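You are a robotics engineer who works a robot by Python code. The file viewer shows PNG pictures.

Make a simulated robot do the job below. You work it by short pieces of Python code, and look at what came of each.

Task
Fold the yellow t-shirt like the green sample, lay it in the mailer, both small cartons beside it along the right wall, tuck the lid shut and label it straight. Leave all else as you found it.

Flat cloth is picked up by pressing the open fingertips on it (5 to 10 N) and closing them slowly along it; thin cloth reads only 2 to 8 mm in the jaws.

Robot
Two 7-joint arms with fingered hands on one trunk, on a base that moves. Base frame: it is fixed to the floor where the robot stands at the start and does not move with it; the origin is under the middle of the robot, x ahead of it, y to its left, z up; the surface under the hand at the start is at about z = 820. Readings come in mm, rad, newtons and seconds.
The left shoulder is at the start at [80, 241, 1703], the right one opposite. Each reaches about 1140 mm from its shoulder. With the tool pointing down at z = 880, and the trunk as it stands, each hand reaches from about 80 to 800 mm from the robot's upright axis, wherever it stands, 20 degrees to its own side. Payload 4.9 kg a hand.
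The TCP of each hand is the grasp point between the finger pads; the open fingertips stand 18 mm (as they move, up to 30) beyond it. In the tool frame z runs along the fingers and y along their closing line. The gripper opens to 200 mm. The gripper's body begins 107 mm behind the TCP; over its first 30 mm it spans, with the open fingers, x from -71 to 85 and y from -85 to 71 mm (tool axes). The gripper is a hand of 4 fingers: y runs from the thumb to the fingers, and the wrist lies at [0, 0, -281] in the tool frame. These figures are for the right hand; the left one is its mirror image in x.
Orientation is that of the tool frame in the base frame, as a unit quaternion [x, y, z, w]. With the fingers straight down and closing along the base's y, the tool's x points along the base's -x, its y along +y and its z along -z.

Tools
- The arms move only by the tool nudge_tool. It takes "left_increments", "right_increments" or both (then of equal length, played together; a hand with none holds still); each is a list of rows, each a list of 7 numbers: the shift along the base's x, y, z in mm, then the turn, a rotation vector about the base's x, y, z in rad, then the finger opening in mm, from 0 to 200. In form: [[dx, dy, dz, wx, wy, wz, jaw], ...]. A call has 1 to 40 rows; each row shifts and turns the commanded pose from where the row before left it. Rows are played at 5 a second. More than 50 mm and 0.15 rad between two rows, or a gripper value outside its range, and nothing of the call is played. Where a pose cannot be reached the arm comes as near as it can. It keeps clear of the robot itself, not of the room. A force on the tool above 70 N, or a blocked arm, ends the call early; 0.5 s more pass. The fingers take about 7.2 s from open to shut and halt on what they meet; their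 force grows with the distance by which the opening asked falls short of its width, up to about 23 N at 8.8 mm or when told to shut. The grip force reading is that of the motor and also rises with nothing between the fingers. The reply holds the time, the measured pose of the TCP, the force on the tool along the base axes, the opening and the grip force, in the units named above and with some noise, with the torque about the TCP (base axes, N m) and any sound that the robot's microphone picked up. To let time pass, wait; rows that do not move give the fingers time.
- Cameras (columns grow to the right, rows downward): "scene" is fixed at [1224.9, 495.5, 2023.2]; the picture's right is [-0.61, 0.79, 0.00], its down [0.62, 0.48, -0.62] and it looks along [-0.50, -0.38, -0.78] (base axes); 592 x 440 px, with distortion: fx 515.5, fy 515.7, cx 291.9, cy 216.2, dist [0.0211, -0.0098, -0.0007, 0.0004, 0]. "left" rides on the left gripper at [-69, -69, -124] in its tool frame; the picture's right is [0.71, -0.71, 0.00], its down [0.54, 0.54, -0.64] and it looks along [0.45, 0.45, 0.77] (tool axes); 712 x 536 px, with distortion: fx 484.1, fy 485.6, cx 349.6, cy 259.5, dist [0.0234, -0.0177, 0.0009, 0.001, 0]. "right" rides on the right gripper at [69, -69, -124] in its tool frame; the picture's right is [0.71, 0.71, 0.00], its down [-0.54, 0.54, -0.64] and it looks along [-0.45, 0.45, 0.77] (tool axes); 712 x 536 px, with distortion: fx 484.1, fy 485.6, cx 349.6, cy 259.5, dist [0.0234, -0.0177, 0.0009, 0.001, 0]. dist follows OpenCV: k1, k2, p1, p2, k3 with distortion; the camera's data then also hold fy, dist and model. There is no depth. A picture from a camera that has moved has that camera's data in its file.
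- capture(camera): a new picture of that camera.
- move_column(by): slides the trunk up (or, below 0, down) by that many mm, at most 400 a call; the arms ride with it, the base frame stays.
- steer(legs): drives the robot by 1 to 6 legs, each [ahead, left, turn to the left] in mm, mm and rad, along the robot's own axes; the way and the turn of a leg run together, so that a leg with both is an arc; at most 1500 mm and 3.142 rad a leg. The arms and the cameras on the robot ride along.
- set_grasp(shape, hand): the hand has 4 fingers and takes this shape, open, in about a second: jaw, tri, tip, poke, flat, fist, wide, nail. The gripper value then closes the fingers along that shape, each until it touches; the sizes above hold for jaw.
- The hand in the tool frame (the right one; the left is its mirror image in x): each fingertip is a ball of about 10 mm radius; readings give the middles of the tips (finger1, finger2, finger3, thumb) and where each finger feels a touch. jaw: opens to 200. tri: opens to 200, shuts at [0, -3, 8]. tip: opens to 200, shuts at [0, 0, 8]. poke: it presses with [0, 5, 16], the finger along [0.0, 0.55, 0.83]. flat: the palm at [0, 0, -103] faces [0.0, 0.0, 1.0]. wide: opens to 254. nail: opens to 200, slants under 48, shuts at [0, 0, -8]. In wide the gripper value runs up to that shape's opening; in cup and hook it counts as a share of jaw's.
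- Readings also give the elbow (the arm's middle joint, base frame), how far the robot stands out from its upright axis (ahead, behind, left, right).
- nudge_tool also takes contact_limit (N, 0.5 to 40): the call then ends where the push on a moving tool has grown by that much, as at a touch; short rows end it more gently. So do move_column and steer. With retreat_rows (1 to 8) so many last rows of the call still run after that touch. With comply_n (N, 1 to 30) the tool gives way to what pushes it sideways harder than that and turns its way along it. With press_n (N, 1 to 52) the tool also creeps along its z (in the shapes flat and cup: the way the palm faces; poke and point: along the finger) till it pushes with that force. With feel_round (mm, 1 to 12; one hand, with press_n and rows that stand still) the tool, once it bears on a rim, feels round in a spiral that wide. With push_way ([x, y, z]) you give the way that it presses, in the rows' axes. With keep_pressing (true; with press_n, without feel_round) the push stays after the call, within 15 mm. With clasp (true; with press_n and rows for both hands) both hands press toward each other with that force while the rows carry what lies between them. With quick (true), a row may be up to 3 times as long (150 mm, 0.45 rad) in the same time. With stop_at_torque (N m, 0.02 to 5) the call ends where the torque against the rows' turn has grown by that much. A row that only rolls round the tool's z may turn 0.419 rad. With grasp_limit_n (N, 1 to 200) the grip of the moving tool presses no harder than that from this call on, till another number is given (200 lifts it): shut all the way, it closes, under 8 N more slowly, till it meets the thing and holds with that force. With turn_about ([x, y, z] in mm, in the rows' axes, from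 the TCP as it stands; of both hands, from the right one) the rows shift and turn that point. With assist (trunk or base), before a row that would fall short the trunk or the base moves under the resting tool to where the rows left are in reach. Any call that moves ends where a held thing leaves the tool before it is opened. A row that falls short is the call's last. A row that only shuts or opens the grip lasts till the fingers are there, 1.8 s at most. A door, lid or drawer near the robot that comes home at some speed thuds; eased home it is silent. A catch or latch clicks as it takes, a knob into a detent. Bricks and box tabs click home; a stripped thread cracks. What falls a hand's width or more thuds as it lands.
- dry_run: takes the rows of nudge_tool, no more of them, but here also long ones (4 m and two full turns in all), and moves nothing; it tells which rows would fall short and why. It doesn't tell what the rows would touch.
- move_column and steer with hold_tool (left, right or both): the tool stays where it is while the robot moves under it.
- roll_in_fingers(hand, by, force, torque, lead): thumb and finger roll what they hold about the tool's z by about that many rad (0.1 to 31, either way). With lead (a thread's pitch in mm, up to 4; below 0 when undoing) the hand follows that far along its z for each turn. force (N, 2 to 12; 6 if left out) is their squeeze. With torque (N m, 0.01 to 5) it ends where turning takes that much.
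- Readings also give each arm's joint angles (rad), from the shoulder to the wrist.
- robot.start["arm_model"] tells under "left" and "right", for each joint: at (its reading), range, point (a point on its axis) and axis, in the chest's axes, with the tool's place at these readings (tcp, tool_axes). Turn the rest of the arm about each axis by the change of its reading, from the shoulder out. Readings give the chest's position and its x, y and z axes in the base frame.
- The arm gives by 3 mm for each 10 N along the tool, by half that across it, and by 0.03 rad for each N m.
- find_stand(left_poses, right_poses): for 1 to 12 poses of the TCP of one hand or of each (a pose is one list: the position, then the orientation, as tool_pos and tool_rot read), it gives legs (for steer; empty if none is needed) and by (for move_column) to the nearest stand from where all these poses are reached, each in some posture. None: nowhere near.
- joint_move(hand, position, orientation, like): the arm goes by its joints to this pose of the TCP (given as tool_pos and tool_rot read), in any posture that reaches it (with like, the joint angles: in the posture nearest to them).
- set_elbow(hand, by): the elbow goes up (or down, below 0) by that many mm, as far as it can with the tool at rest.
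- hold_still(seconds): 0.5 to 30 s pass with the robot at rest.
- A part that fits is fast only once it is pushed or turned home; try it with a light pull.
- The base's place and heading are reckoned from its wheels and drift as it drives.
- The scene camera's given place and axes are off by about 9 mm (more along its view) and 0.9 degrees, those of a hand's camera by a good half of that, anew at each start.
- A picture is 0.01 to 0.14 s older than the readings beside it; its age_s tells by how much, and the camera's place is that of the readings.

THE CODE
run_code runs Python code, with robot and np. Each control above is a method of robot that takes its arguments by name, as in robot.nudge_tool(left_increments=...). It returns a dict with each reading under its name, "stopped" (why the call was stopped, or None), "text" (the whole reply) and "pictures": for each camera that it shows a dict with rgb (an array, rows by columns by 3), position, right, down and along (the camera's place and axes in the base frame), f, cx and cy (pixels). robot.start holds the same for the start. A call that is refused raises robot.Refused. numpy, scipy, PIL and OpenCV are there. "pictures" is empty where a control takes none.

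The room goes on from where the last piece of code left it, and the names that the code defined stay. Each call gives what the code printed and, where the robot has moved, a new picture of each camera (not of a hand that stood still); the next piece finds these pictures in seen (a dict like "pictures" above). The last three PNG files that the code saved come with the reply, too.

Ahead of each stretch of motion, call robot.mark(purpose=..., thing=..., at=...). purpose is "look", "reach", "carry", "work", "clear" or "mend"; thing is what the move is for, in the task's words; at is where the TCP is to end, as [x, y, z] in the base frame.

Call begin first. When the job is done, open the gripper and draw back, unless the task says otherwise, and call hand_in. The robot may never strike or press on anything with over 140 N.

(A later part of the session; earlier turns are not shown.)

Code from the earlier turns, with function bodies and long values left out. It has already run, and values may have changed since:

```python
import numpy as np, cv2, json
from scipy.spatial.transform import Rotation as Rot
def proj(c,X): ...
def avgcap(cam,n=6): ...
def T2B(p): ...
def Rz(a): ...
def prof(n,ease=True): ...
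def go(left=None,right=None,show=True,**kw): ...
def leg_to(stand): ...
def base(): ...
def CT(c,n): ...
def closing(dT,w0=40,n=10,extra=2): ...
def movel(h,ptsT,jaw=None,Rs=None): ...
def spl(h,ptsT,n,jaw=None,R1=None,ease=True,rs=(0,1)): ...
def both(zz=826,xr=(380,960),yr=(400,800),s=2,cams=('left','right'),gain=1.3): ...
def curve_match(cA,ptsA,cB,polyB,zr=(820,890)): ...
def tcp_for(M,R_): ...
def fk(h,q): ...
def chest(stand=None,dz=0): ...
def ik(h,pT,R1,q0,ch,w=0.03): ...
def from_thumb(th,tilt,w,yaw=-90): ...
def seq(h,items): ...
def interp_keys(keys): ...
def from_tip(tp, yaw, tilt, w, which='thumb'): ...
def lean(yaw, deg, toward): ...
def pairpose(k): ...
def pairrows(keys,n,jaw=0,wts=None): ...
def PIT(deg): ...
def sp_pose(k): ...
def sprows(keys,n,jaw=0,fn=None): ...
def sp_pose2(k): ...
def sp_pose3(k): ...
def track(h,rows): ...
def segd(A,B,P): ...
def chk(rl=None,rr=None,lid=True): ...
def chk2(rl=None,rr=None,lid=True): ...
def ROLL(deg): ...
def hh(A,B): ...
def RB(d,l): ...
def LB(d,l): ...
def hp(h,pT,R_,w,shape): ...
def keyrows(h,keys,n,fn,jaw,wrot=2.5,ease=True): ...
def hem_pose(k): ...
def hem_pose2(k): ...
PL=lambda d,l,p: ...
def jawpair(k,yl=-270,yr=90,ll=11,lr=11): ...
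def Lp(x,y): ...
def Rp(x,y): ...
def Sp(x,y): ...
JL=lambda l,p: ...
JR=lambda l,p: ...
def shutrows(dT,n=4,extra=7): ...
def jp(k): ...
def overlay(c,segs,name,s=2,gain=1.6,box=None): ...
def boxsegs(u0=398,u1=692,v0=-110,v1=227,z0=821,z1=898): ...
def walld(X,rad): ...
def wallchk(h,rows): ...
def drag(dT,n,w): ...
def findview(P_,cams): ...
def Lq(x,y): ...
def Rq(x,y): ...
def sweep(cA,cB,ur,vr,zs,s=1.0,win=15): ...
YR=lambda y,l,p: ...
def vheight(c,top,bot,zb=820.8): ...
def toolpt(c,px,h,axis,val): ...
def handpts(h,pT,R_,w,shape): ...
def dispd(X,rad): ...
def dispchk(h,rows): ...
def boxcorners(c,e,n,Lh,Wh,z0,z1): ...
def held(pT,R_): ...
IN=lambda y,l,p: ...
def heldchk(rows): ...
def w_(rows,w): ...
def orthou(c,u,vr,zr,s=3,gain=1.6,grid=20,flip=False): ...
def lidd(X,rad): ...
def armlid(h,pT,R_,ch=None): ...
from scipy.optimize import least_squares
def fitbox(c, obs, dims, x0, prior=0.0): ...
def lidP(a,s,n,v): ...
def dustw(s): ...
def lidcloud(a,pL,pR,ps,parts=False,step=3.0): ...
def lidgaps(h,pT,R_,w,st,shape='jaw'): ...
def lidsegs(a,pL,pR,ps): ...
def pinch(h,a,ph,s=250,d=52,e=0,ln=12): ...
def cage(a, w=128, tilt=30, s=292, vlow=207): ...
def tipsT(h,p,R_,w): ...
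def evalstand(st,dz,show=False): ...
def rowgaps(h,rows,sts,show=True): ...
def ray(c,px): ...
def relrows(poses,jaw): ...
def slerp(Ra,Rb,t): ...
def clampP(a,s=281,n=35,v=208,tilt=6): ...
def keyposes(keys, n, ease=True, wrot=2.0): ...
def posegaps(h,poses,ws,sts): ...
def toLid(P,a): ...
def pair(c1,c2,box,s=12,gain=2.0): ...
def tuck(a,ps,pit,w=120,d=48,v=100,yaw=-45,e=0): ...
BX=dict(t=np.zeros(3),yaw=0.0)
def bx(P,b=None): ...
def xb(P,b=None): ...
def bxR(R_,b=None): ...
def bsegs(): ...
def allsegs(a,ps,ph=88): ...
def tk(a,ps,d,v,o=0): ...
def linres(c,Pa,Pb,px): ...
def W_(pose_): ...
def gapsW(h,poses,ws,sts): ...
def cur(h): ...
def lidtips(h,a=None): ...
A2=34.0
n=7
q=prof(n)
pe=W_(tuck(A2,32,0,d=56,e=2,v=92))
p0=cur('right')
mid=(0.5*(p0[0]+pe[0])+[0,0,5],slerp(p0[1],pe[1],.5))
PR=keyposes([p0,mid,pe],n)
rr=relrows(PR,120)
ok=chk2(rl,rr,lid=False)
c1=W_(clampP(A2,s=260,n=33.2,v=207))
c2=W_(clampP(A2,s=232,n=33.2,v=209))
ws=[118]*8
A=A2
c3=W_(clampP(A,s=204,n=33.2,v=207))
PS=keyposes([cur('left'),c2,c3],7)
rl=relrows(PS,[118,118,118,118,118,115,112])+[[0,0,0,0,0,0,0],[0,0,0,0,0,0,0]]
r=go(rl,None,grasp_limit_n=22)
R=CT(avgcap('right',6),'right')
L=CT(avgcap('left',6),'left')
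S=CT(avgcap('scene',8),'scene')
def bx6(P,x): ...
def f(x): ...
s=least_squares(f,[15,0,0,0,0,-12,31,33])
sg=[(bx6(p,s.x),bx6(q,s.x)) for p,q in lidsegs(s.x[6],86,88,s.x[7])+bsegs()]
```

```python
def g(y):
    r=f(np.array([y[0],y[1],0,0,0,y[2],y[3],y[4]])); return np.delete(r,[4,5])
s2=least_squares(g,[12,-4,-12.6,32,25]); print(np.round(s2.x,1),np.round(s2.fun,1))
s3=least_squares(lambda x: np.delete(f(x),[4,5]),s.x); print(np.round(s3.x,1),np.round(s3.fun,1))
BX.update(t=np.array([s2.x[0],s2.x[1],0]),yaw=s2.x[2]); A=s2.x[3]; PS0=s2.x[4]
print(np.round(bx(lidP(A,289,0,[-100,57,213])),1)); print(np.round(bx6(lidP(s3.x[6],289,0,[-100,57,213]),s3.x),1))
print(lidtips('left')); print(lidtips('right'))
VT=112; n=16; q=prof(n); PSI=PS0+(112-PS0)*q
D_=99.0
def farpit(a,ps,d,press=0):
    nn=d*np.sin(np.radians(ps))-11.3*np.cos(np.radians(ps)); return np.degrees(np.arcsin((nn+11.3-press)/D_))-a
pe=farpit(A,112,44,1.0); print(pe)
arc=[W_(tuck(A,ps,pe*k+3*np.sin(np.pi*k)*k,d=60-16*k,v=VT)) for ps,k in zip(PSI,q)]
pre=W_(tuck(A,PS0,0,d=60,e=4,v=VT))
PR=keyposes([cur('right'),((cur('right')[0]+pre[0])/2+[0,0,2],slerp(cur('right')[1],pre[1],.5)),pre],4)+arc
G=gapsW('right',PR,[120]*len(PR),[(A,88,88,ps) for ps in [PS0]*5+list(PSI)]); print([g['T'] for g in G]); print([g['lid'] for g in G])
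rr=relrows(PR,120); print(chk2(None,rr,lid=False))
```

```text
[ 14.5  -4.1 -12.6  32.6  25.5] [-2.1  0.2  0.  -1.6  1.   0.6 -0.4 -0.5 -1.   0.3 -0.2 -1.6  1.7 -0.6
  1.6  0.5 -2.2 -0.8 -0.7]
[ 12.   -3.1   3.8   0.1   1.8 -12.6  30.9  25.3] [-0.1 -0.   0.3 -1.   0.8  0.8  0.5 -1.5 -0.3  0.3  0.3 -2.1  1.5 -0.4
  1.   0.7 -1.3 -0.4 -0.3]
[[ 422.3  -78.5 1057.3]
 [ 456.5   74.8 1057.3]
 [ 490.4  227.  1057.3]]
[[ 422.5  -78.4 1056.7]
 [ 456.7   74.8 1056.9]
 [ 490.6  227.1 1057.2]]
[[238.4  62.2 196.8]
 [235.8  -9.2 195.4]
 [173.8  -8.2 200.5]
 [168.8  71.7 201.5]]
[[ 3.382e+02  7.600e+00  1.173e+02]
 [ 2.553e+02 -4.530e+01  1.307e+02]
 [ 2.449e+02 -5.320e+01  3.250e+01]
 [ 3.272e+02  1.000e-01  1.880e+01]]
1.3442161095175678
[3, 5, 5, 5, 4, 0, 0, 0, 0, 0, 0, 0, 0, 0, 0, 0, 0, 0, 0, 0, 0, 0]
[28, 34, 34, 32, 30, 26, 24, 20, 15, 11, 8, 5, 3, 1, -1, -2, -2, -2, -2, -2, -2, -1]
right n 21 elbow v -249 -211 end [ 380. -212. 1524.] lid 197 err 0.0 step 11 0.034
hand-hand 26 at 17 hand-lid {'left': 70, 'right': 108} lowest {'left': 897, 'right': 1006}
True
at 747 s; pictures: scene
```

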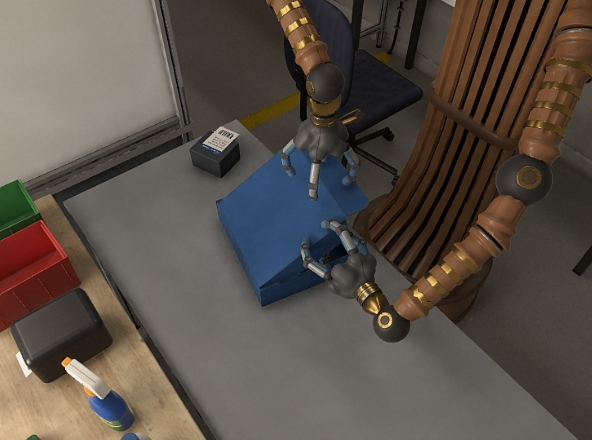

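```python
k=int(np.argmin(np.abs(PSI-76))); print(PSI[k])
robot.mark(purpose='work',thing='front flap of the mailer lid',at=[float(x) for x in T2B(arc[-1][0])])
r=go(None,rr[:4+k+1])
print(lidtips('left')); print(lidtips('right'))
print([l for l in r['text'].split('\n') if 'touch' in l or 'torque' in l])
R=CT(avgcap('right',6),'right'); L=CT(avgcap('left',6),'left'); S=CT(avgcap('scene',8),'scene'); R139=R; L139=L; S139=S
sg=allsegs(A,PSI[k]); overlay(L,sg,'a.png',2,1.8); overlay(R,sg,'b.png',2,1.5); overlay(S,sg,'c.png',4,1.4,box=(180,80,440,330))
```

```text
74.71354957646591
t 750.4 stopped None
["right joints allow a turn about the tool's z of: [2.094, -3.84]", 'stops so far: 2']
left T [539.8 205.8 987.9] F [ 1.9 -0.2 -1. ] w 93.6 gf 21.8 elb [ 236.9  474.8 1249. ]
right T [ 471.   127.9 1043.6] F [-5.3  0.6  5.6] w 120.4 gf 0.0 elb [ 376.6 -218.9 1544. ]
[[240.1  63.4 195.2]
 [235.7  -7.3 195.3]
 [173.2  -7.1 199.8]
 [166.9  72.4 200.1]]
[[317.2  45.4 161.4]
 [233.7 -11.5 161.8]
 [234.3 -11.3  62.7]
 [315.9  44.7  62.6]]
['left_torque: [-0.98, -0.31, 0.79]', 'left_touch: [[-63.2, 5.3, -15.6], [0.0, 41.4, 4.8], [46.7, -0.6, 6.2], [4.2, -58.8, -5.5]]', 'right_torque: [0.19, -0.19, 0.05]', 'right_touch: [[72.9, 3.8, 19.5], [6.2, 70.5, 19.0], -, [-4.2, -65.3, 16.3]]']
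at 750 s; pictures: scene, right, a.png, b.png, c.png
```

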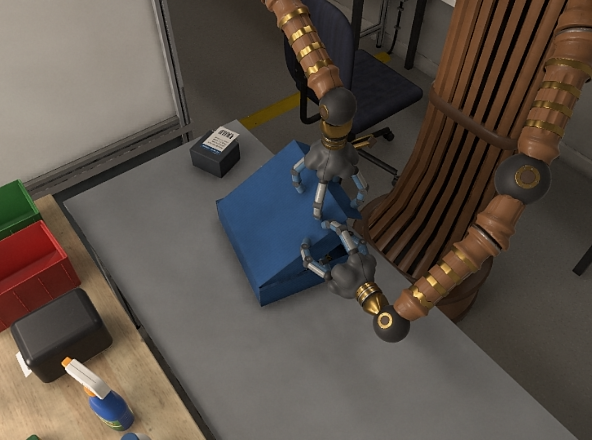

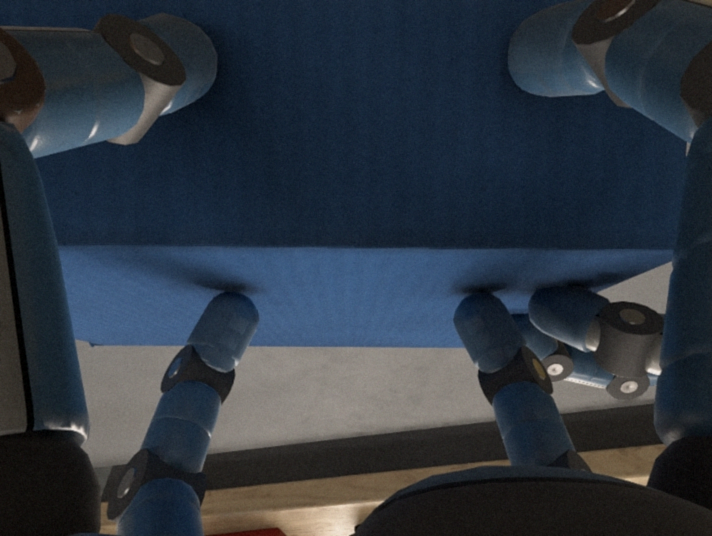

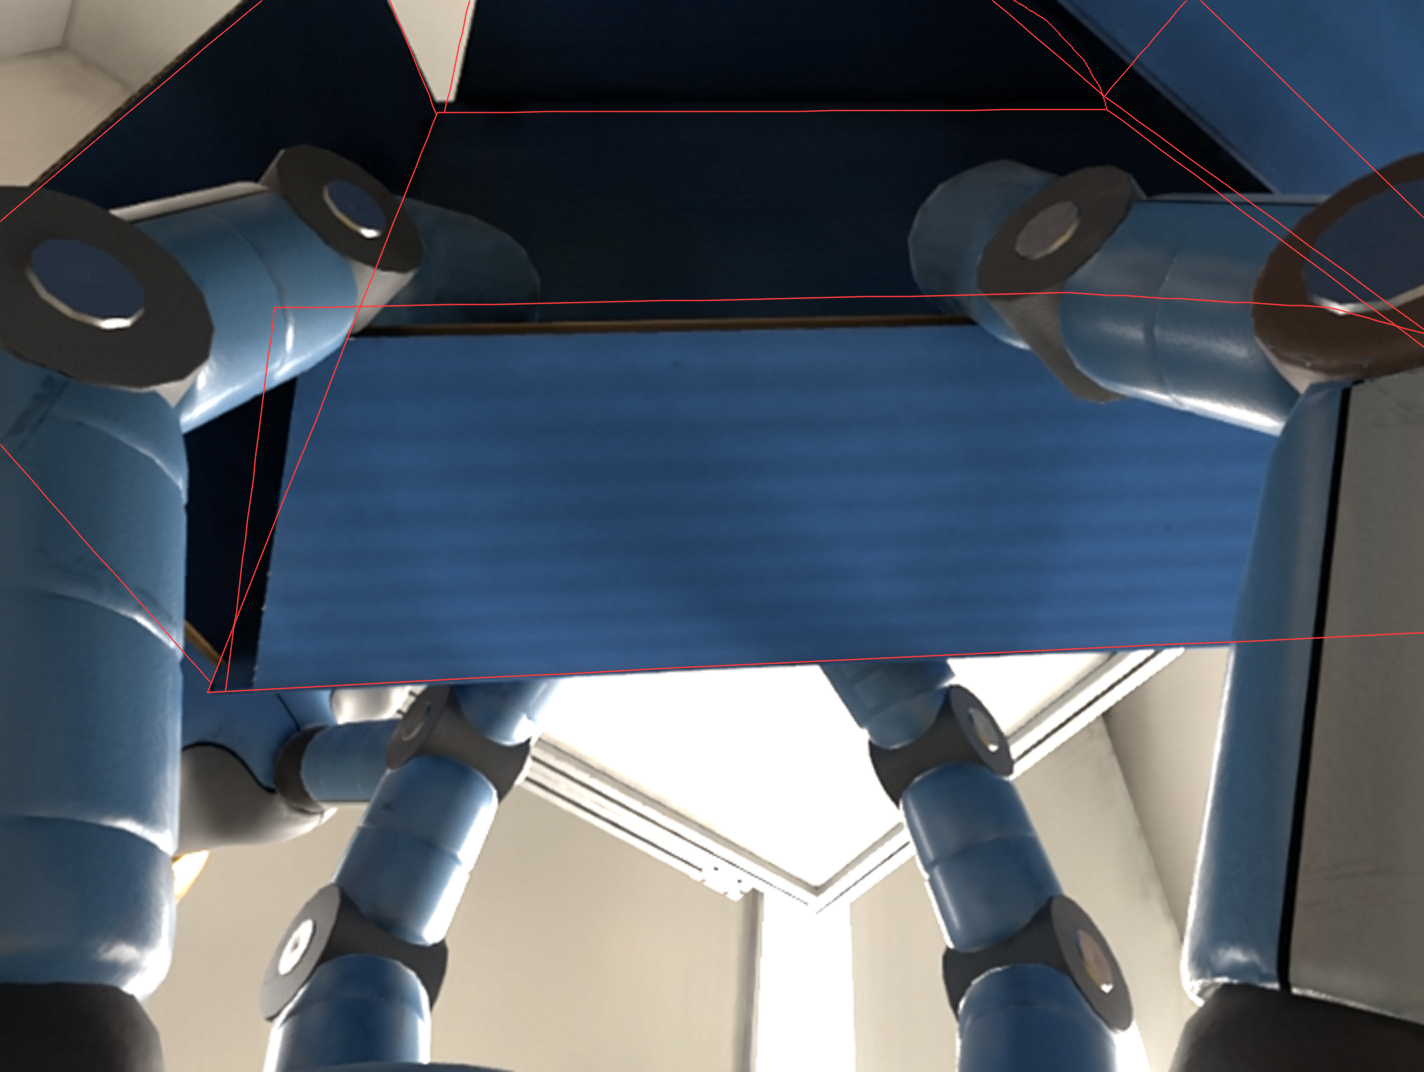

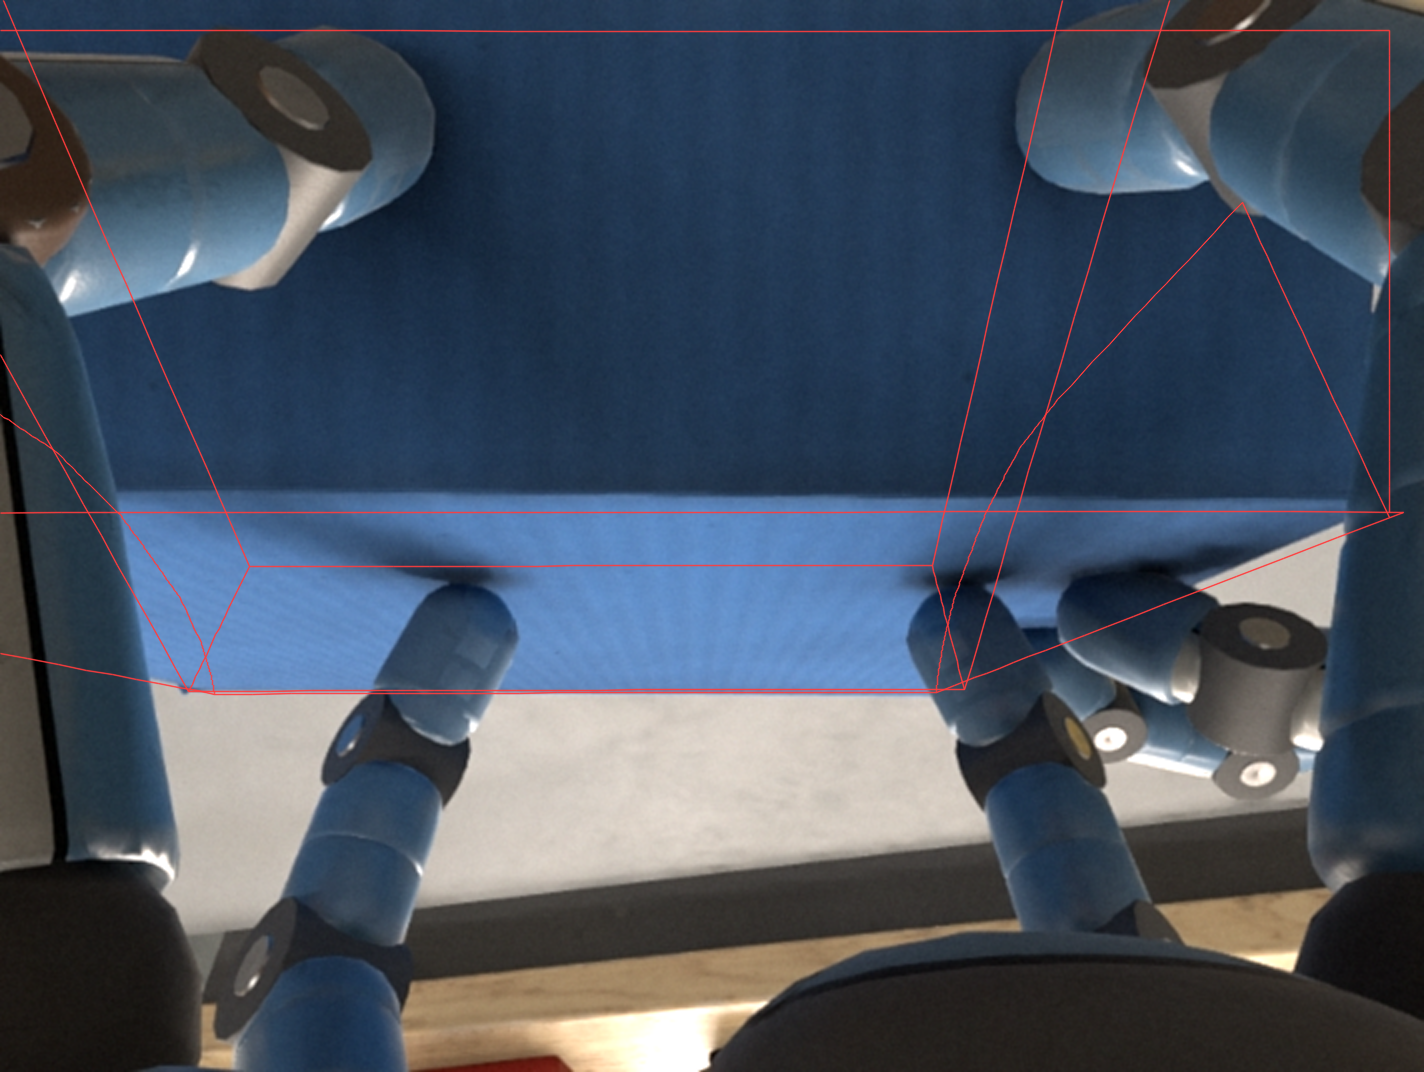

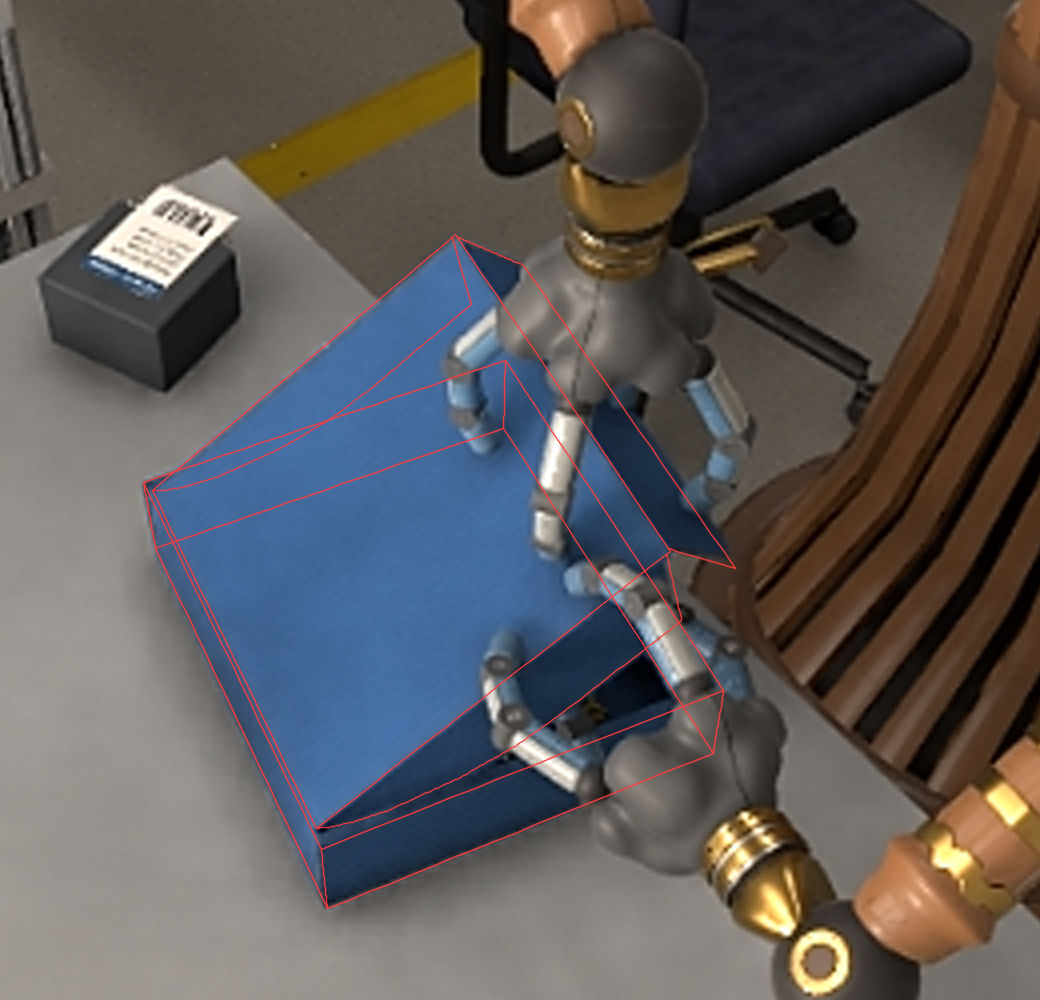

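```python
ps0=PSI[k]; d0=60-16*q[k]; p0=pe*q[k]+3*np.sin(np.pi*q[k])*q[k]
m=9; qq=prof(m); PS2=ps0+(113-ps0)*qq; DD=d0+(45-d0)*qq
press=np.interp(qq,[0,.15,.8,1],[0,-2.5,-2.5,1.5])
pit=[farpit(A,ps,d,pr_) for ps,d,pr_ in zip(PS2,DD,press)]; print(p0,np.round(pit,1))
arc2=[arc[k]]+[W_(tuck(A,ps,p_,d=d,v=VT)) for ps,d,p_ in list(zip(PS2,DD,pit))[1:]]
rr2=relrows(arc2,120); ok=chk2(None,rr2,lid=False)
if ok:
    r=go(None,rr2)
    print(lidtips('left')); print(lidtips('right'))
    print([l for l in r['text'].split('\n') if 'touch' in l or 'torque' in l])
    R=CT(avgcap('right',6),'right'); L=CT(avgcap('left',6),'left'); S=CT(avgcap('scene',8),'scene'); R140=R; L140=L; S140=S
    sg=allsegs(A,113); overlay(L,sg,'a.png',2,2.2); overlay(R,sg,'b.png',2,1.5); overlay(S,sg,'c.png',4,1.4,box=(180,80,440,330))
```

```text
2.431802872920316 [2.8 4.  5.7 6.2 6.4 6.4 6.1 5.  2.8 1.6]
right n 9 elbow v -215 -210 end [ 380. -215. 1522.] lid 196 err 0.0 step 5 0.038
hand-hand 28 at 8 hand-lid {'left': 71, 'right': 108} lowest {'left': 895, 'right': 1007}
t 752.8 stopped None
["right joints allow a turn about the tool's z of: [2.094, -3.84]", 'stops so far: 2']
left T [540.  205.6 988.6] F [ 4.7 -2.1 -0.3] w 93.9 gf 22.3 elb [ 237.1  473.8 1249. ]
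right T [ 496.7  122.7 1026.4] F [-8.  -1.   3.4] w 121.7 gf 0.0 elb [ 377.6 -214.6 1530. ]
[[241.   61.7 194.9]
 [234.8  -8.1 194. ]
 [173.3  -7.8 199.8]
 [167.2  71.8 199.9]]
[[284.2  45.6 162.1]
 [202.6 -12.4 162.5]
 [201.9 -11.9  62.3]
 [284.6  46.4  62.3]]
['left_torque: [-0.84, -0.21, 0.49]', 'left_touch: [[-62.8, 5.5, -15.1], [0.3, 42.1, 6.0], [45.0, -0.2, 6.3], [4.3, -58.6, -5.7]]', 'right_torque: [0.0, -0.62, 0.2]', 'right_touch: [[64.6, 5.5, 11.4], [5.4, 71.7, 18.5], [-71.9, -5.1, 18.8], [-6.5, -65.2, 10.2]]']
at 753 s; pictures: scene, right, a.png, b.png, c.png
```

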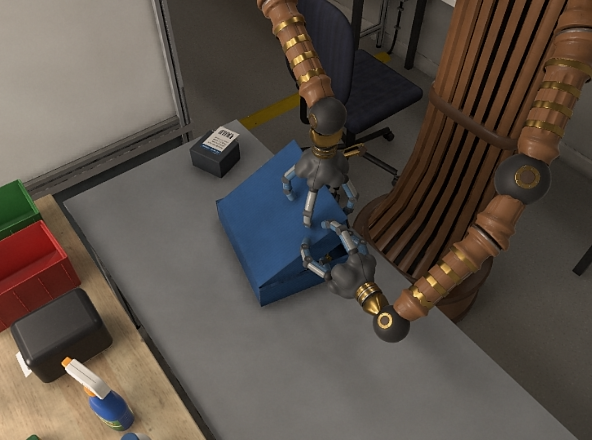

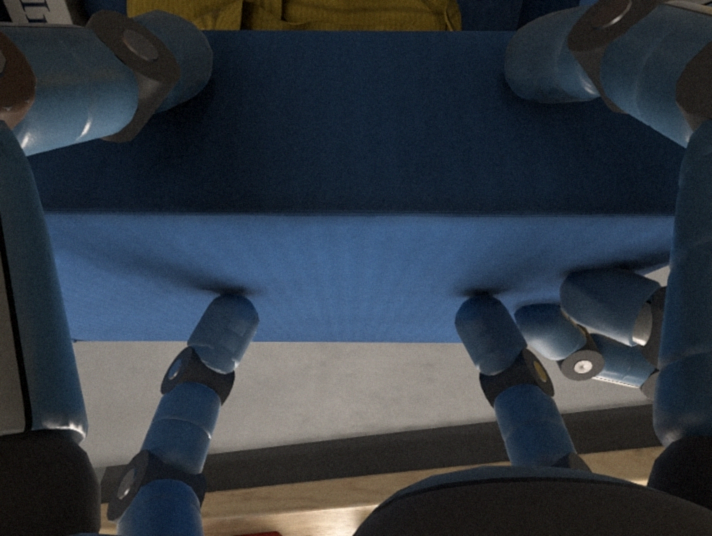

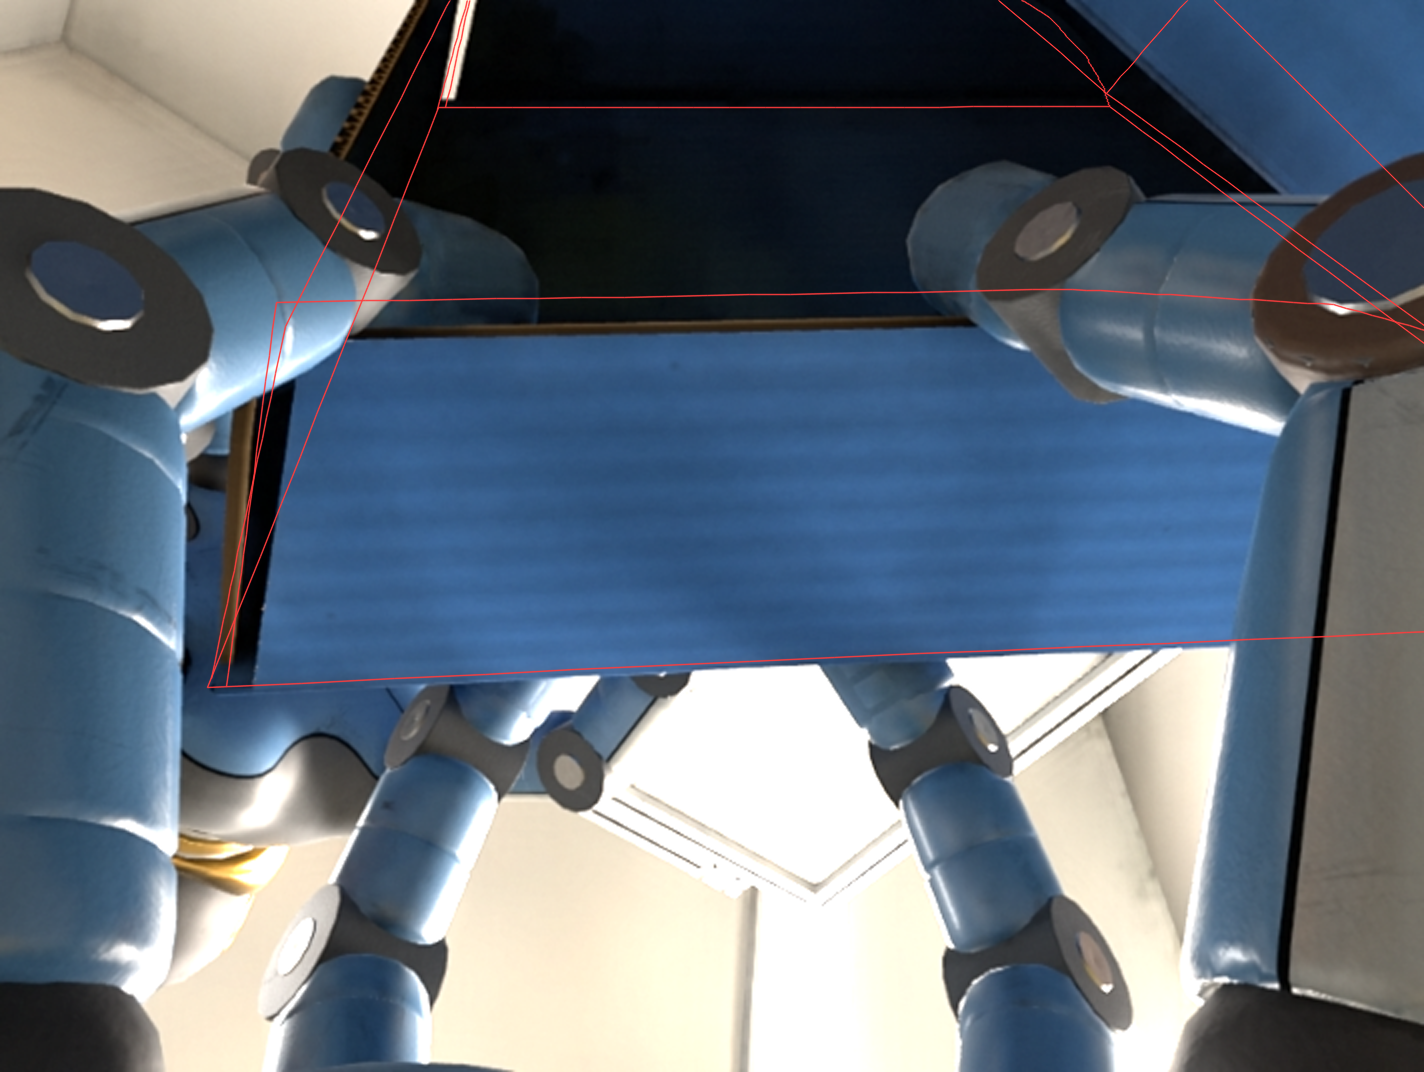

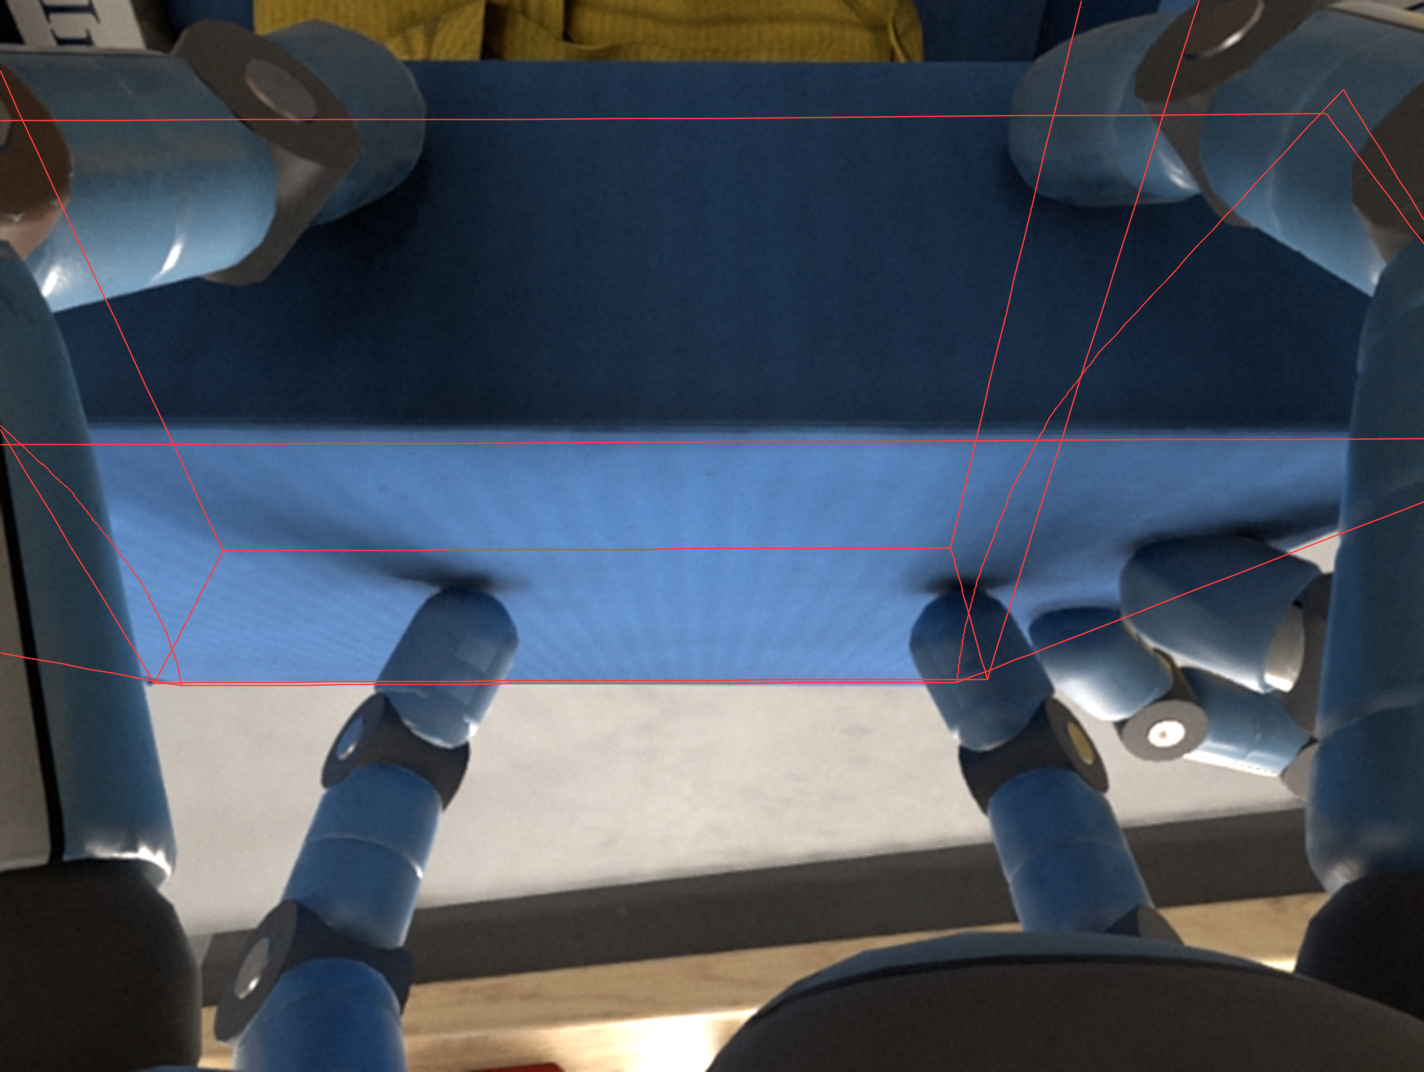

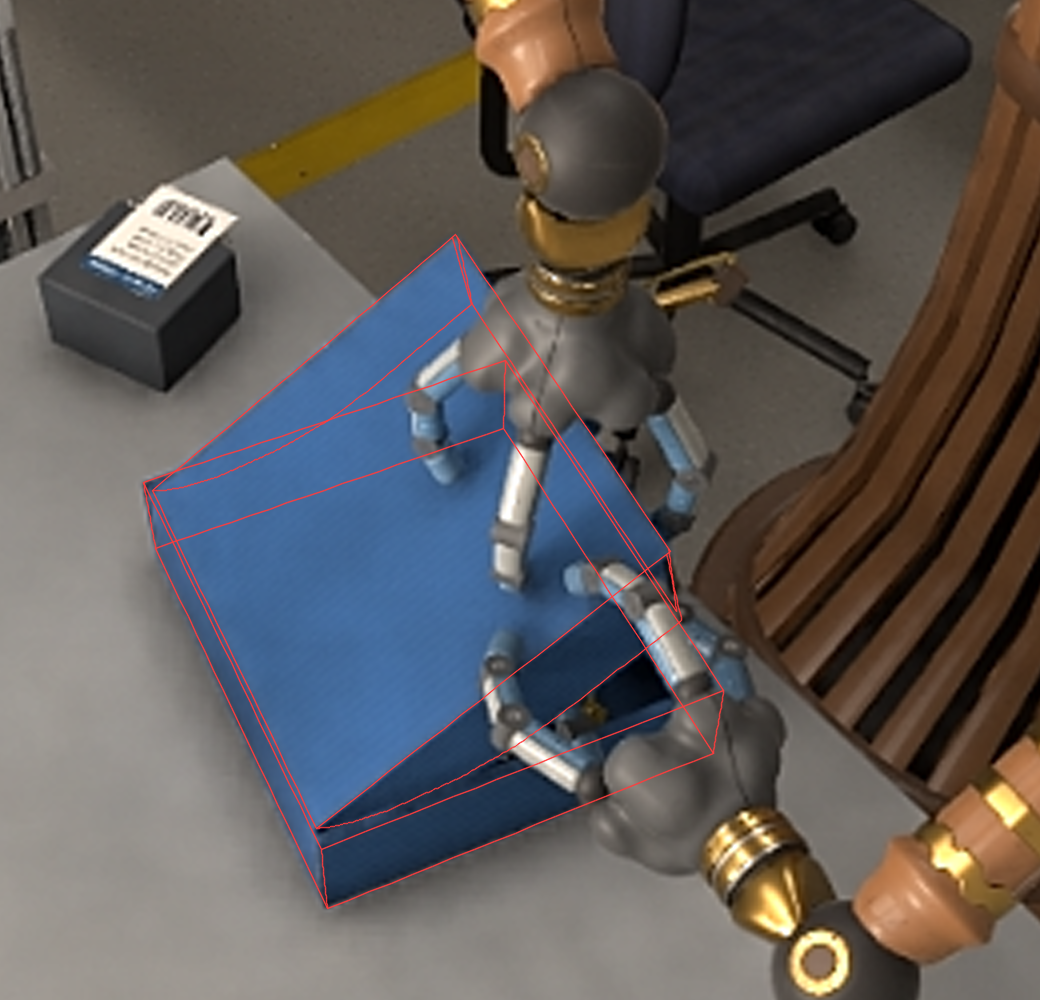

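```python
pA=arc2[-1]; pB=W_(tuck(A,116,farpit(A,116,44.5,5.5),d=44.5,v=VT))
rr3=relrows(keyposes([pA,((pA[0]+pB[0])/2,slerp(pA[1],pB[1],.5)),pB],4),120)+[[0,0,0,0,0,0,120]]*2
r=go(None,rr3)
print(lidtips('left')); print(lidtips('right'))
print([l for l in r['text'].split('\n') if 'touch' in l or 'torque' in l])
R=CT(avgcap('right',6),'right'); L=CT(avgcap('left',6),'left'); S=CT(avgcap('scene',8),'scene'); R141=R; L141=L; S141=S
sg=allsegs(A,110); overlay(L,sg,'a.png',2,2.2); overlay(R,sg,'b.png',2,1.5); overlay(S,sg,'c.png',4,1.4,box=(180,80,440,330))
```

```text
t 754.5 stopped None
["right joints allow a turn about the tool's z of: [2.269, -3.665]", 'stops so far: 2']
left T [539.3 206.  987.5] F [ 4.3 -1.4 -0.9] w 94.1 gf 21.2 elb [ 237.1  473.8 1249. ]
right T [ 501.2  122.2 1025.5] F [-4.4  1.8  8.5] w 120.1 gf 0.1 elb [ 376.4 -218.  1521. ]
[[240.8  63.9 195.1]
 [235.1  -6.8 195.4]
 [173.3  -6.5 199.9]
 [166.7  73.2 200.9]]
[[281.4  42.2 162.5]
 [197.4 -10.8 162.3]
 [197.5 -11.   63.1]
 [282.   42.7  63.9]]
['left_torque: [-0.95, -0.24, 0.46]', 'left_touch: [[-63.7, 4.4, -16.4], [-0.4, 42.5, 6.3], [45.4, -0.8, 5.9], [4.6, -58.4, -7.0]]', 'right_torque: [-0.63, -0.54, 0.06]', 'right_touch: [[64.1, 6.4, 9.2], [5.6, 71.3, 18.9], [-71.3, -5.8, 19.5], [-5.9, -63.6, 8.8]]']
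at 754 s; pictures: scene, right, a.png, b.png, c.png
```

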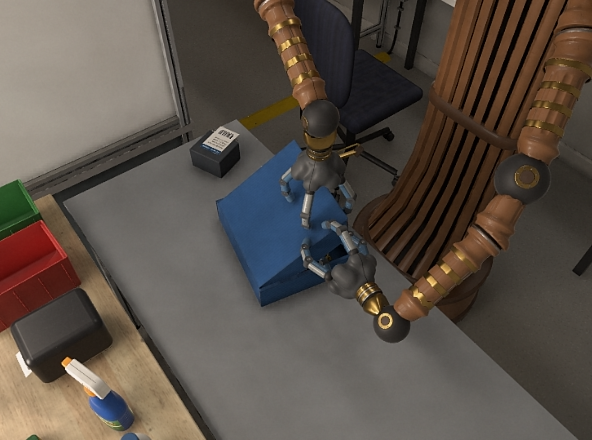

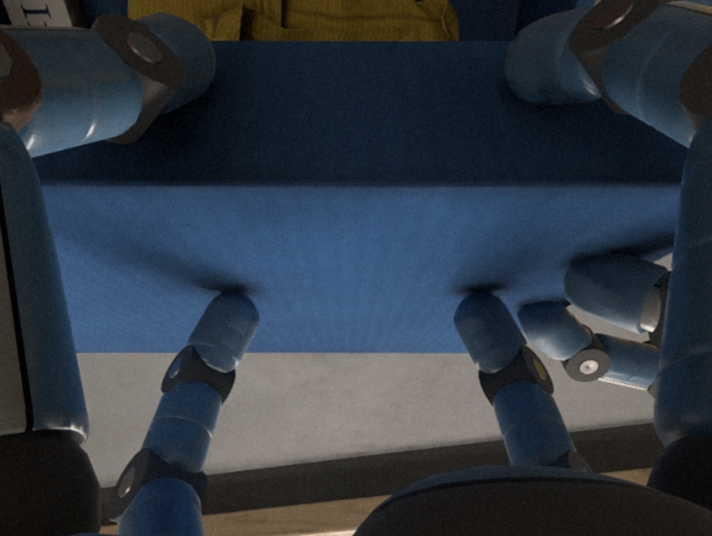

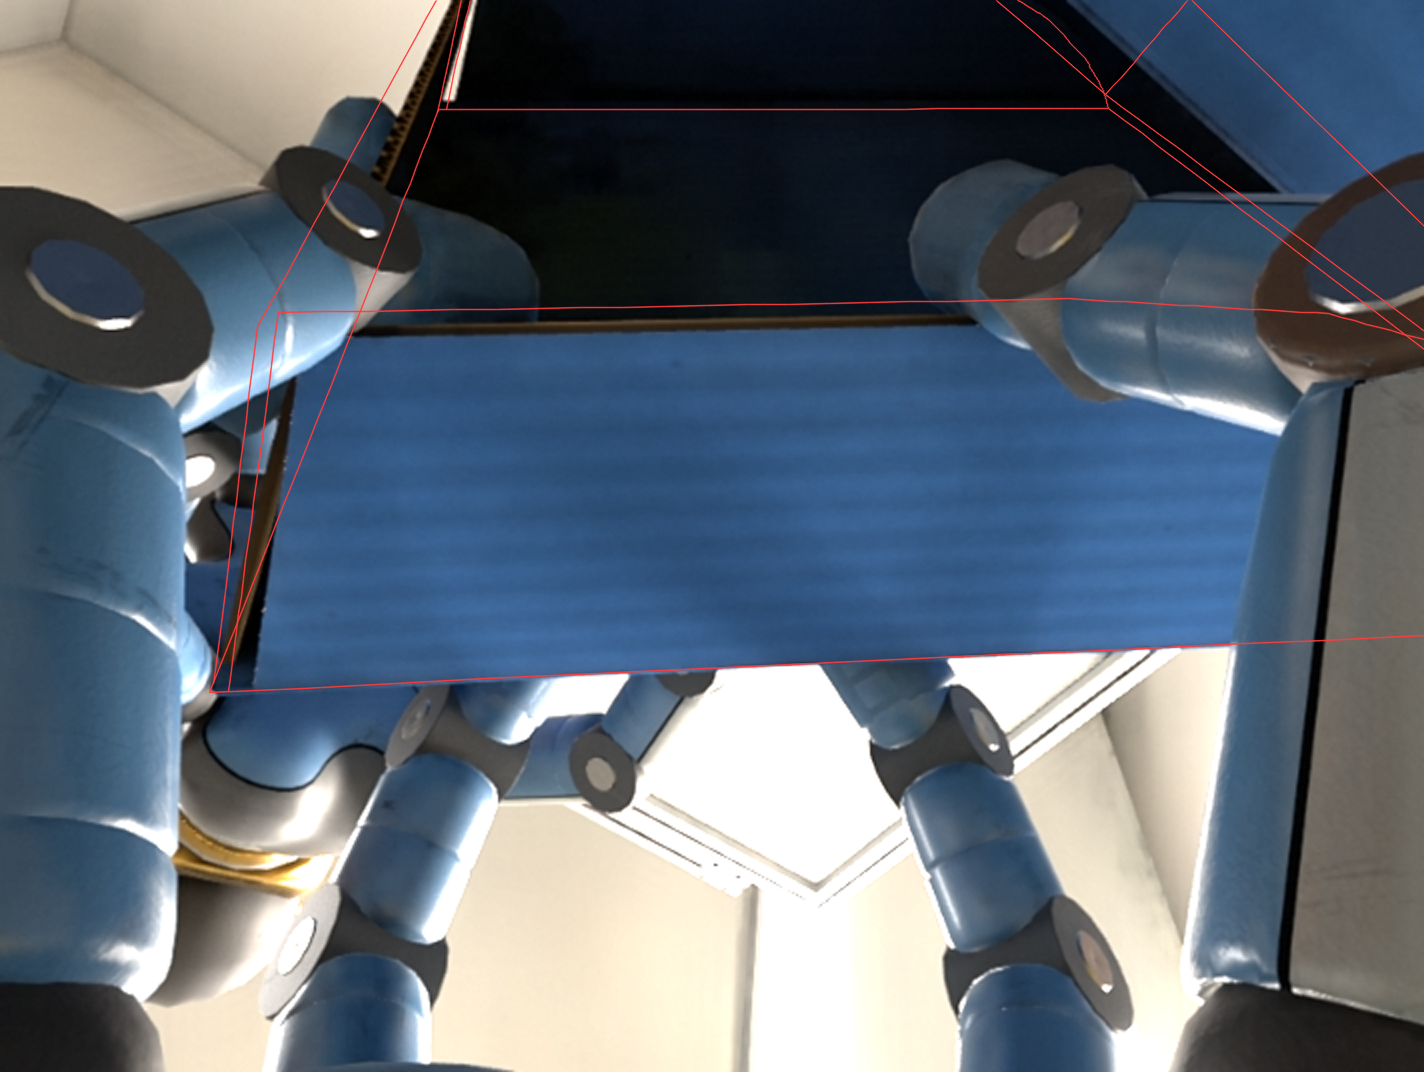

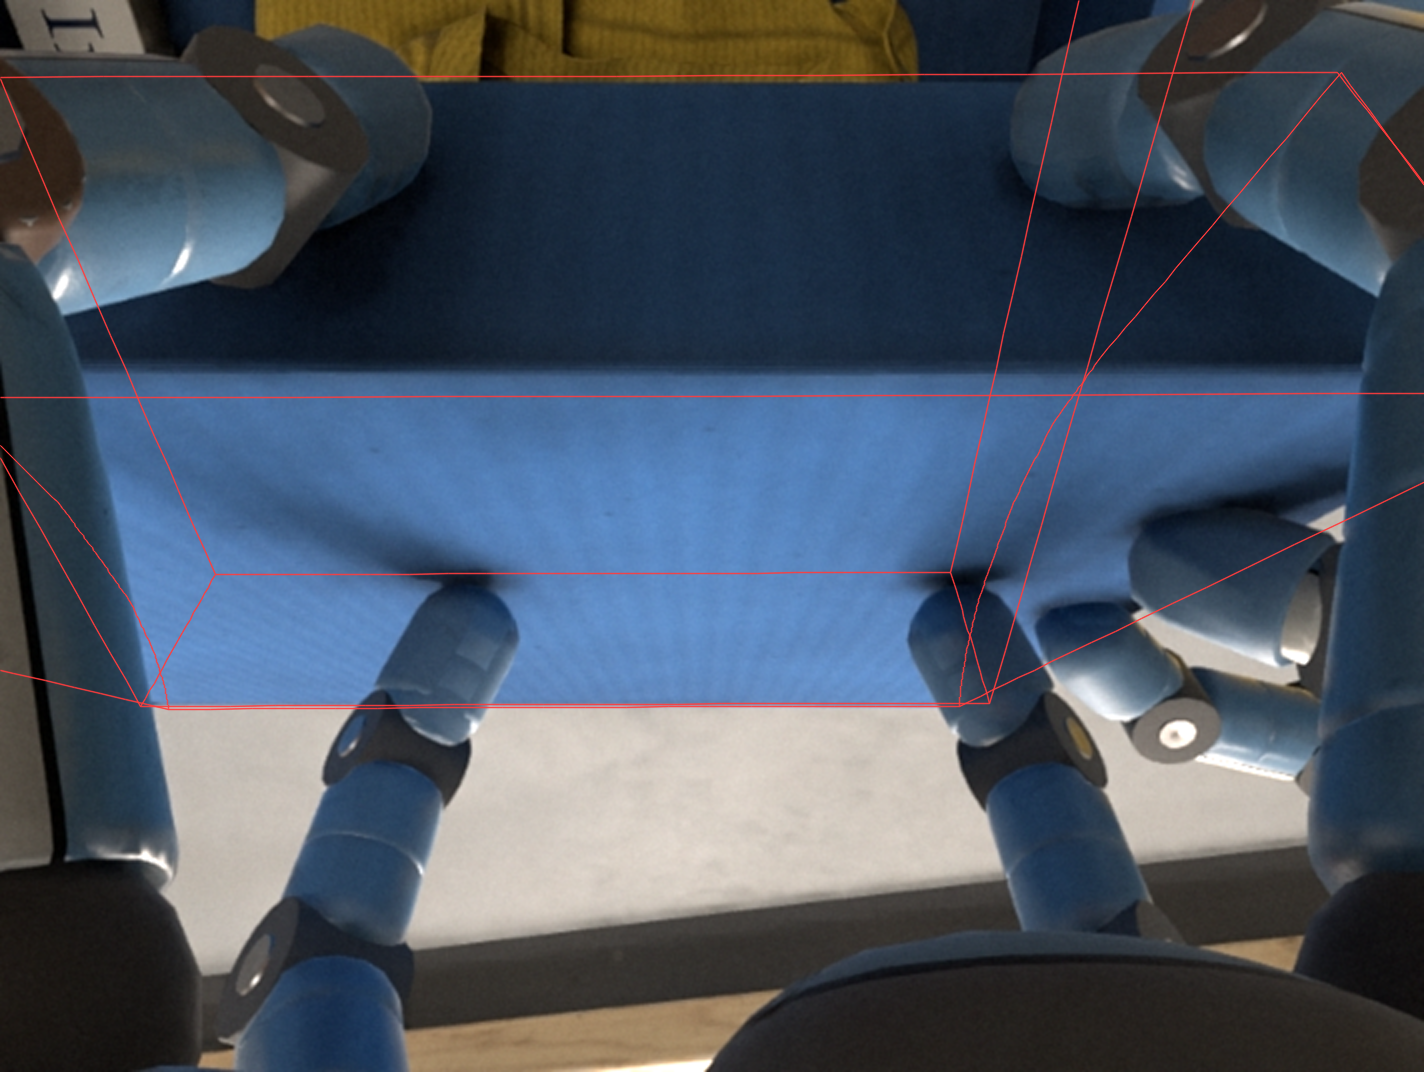

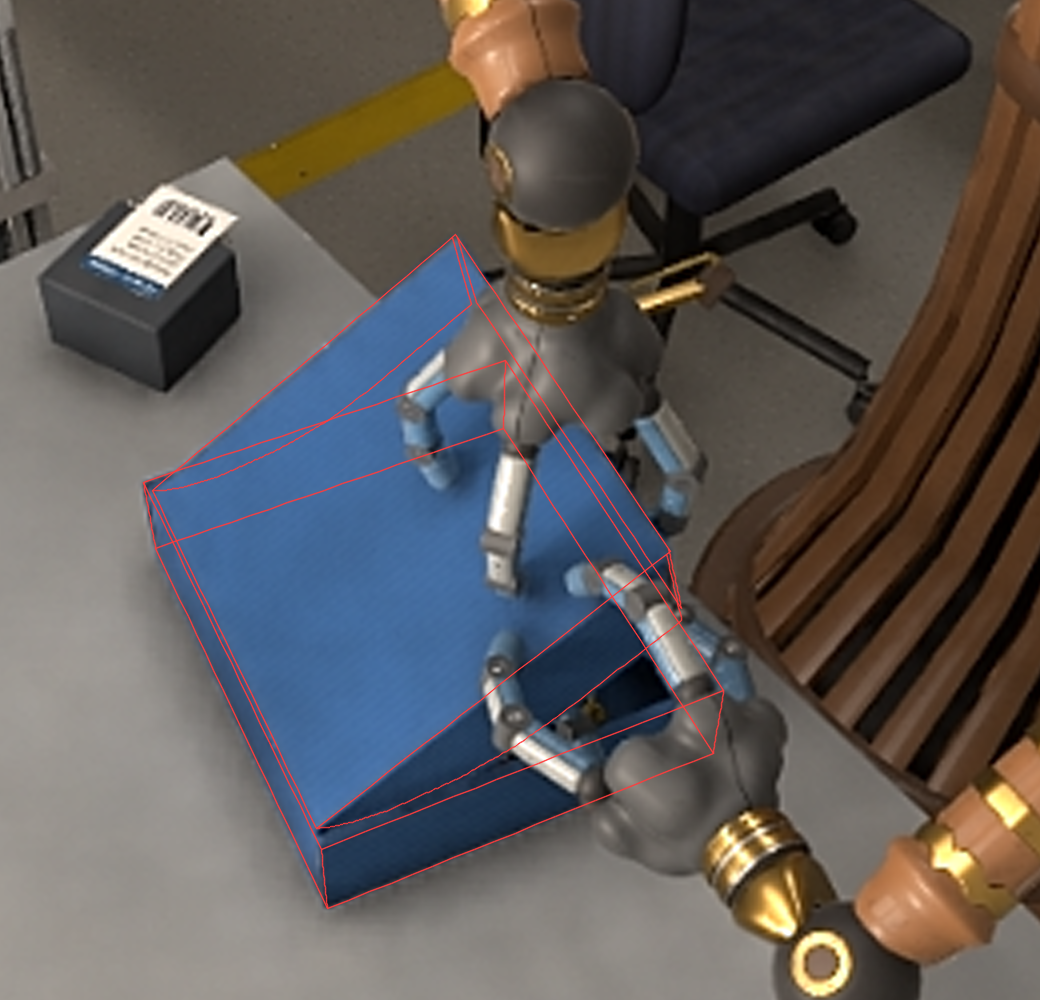

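```python
robot.mark(purpose='clear',thing='left side of the mailer lid',at=[float(x) for x in T2B(cur('left')[0]+[10,50,4])])
r=go([[0,0,0,0,0,0,w] for w in (97,103,109,115)],None)
if r['stopped']: r=go([[0,0,0,0,0,0,115]],None)
print(lidtips('left')); print(lidtips('right'))
print([l for l in r['text'].split('\n') if 'touch' in l or 'torque' in l])
R=CT(avgcap('right',6),'right'); L=CT(avgcap('left',6),'left'); S=CT(avgcap('scene',8),'scene'); R142=R; L142=L; S142=S
sg=allsegs(A,110); overlay(L,sg,'a.png',2,2.2); overlay(R,sg,'b.png',2,1.5); overlay(S,sg,'c.png',4,1.4,box=(180,80,440,330))
```

```text
t 756.8 stopped None
["left joints allow a turn about the tool's z of: [3.84, -2.269]", 'stops so far: 2']
left T [539.  205.7 987.7] F [-3.   0.3  0. ] w 117.5 gf 1.5 elb [ 237.4  472.9 1248. ]
right T [ 501.1  122.  1022.8] F [-2.1  2.7  2.2] w 120.1 gf 0.0 elb [ 377.1 -216.8 1518. ]
[[260.3  80.  190.5]
 [253.5 -17.1 190. ]
 [160.4 -16.1 198.4]
 [159.9  79.  199.6]]
[[280.2  44.4 162.4]
 [195.6  -7.8 162. ]
 [196.3  -8.5  64.4]
 [281.2  44.6  63.7]]
['left_torque: [0.02, -0.57, 0.58]', 'left_touch: [[-66.7, 6.0, 9.5], -, -, -]', 'right_torque: [-0.59, -0.19, 0.13]', 'right_touch: [[63.8, 6.4, 8.8], [4.7, 70.8, 19.2], [-72.1, -4.7, 19.8], [-6.7, -64.3, 9.3]]']
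at 757 s; pictures: scene, left, a.png, b.png, c.png
```

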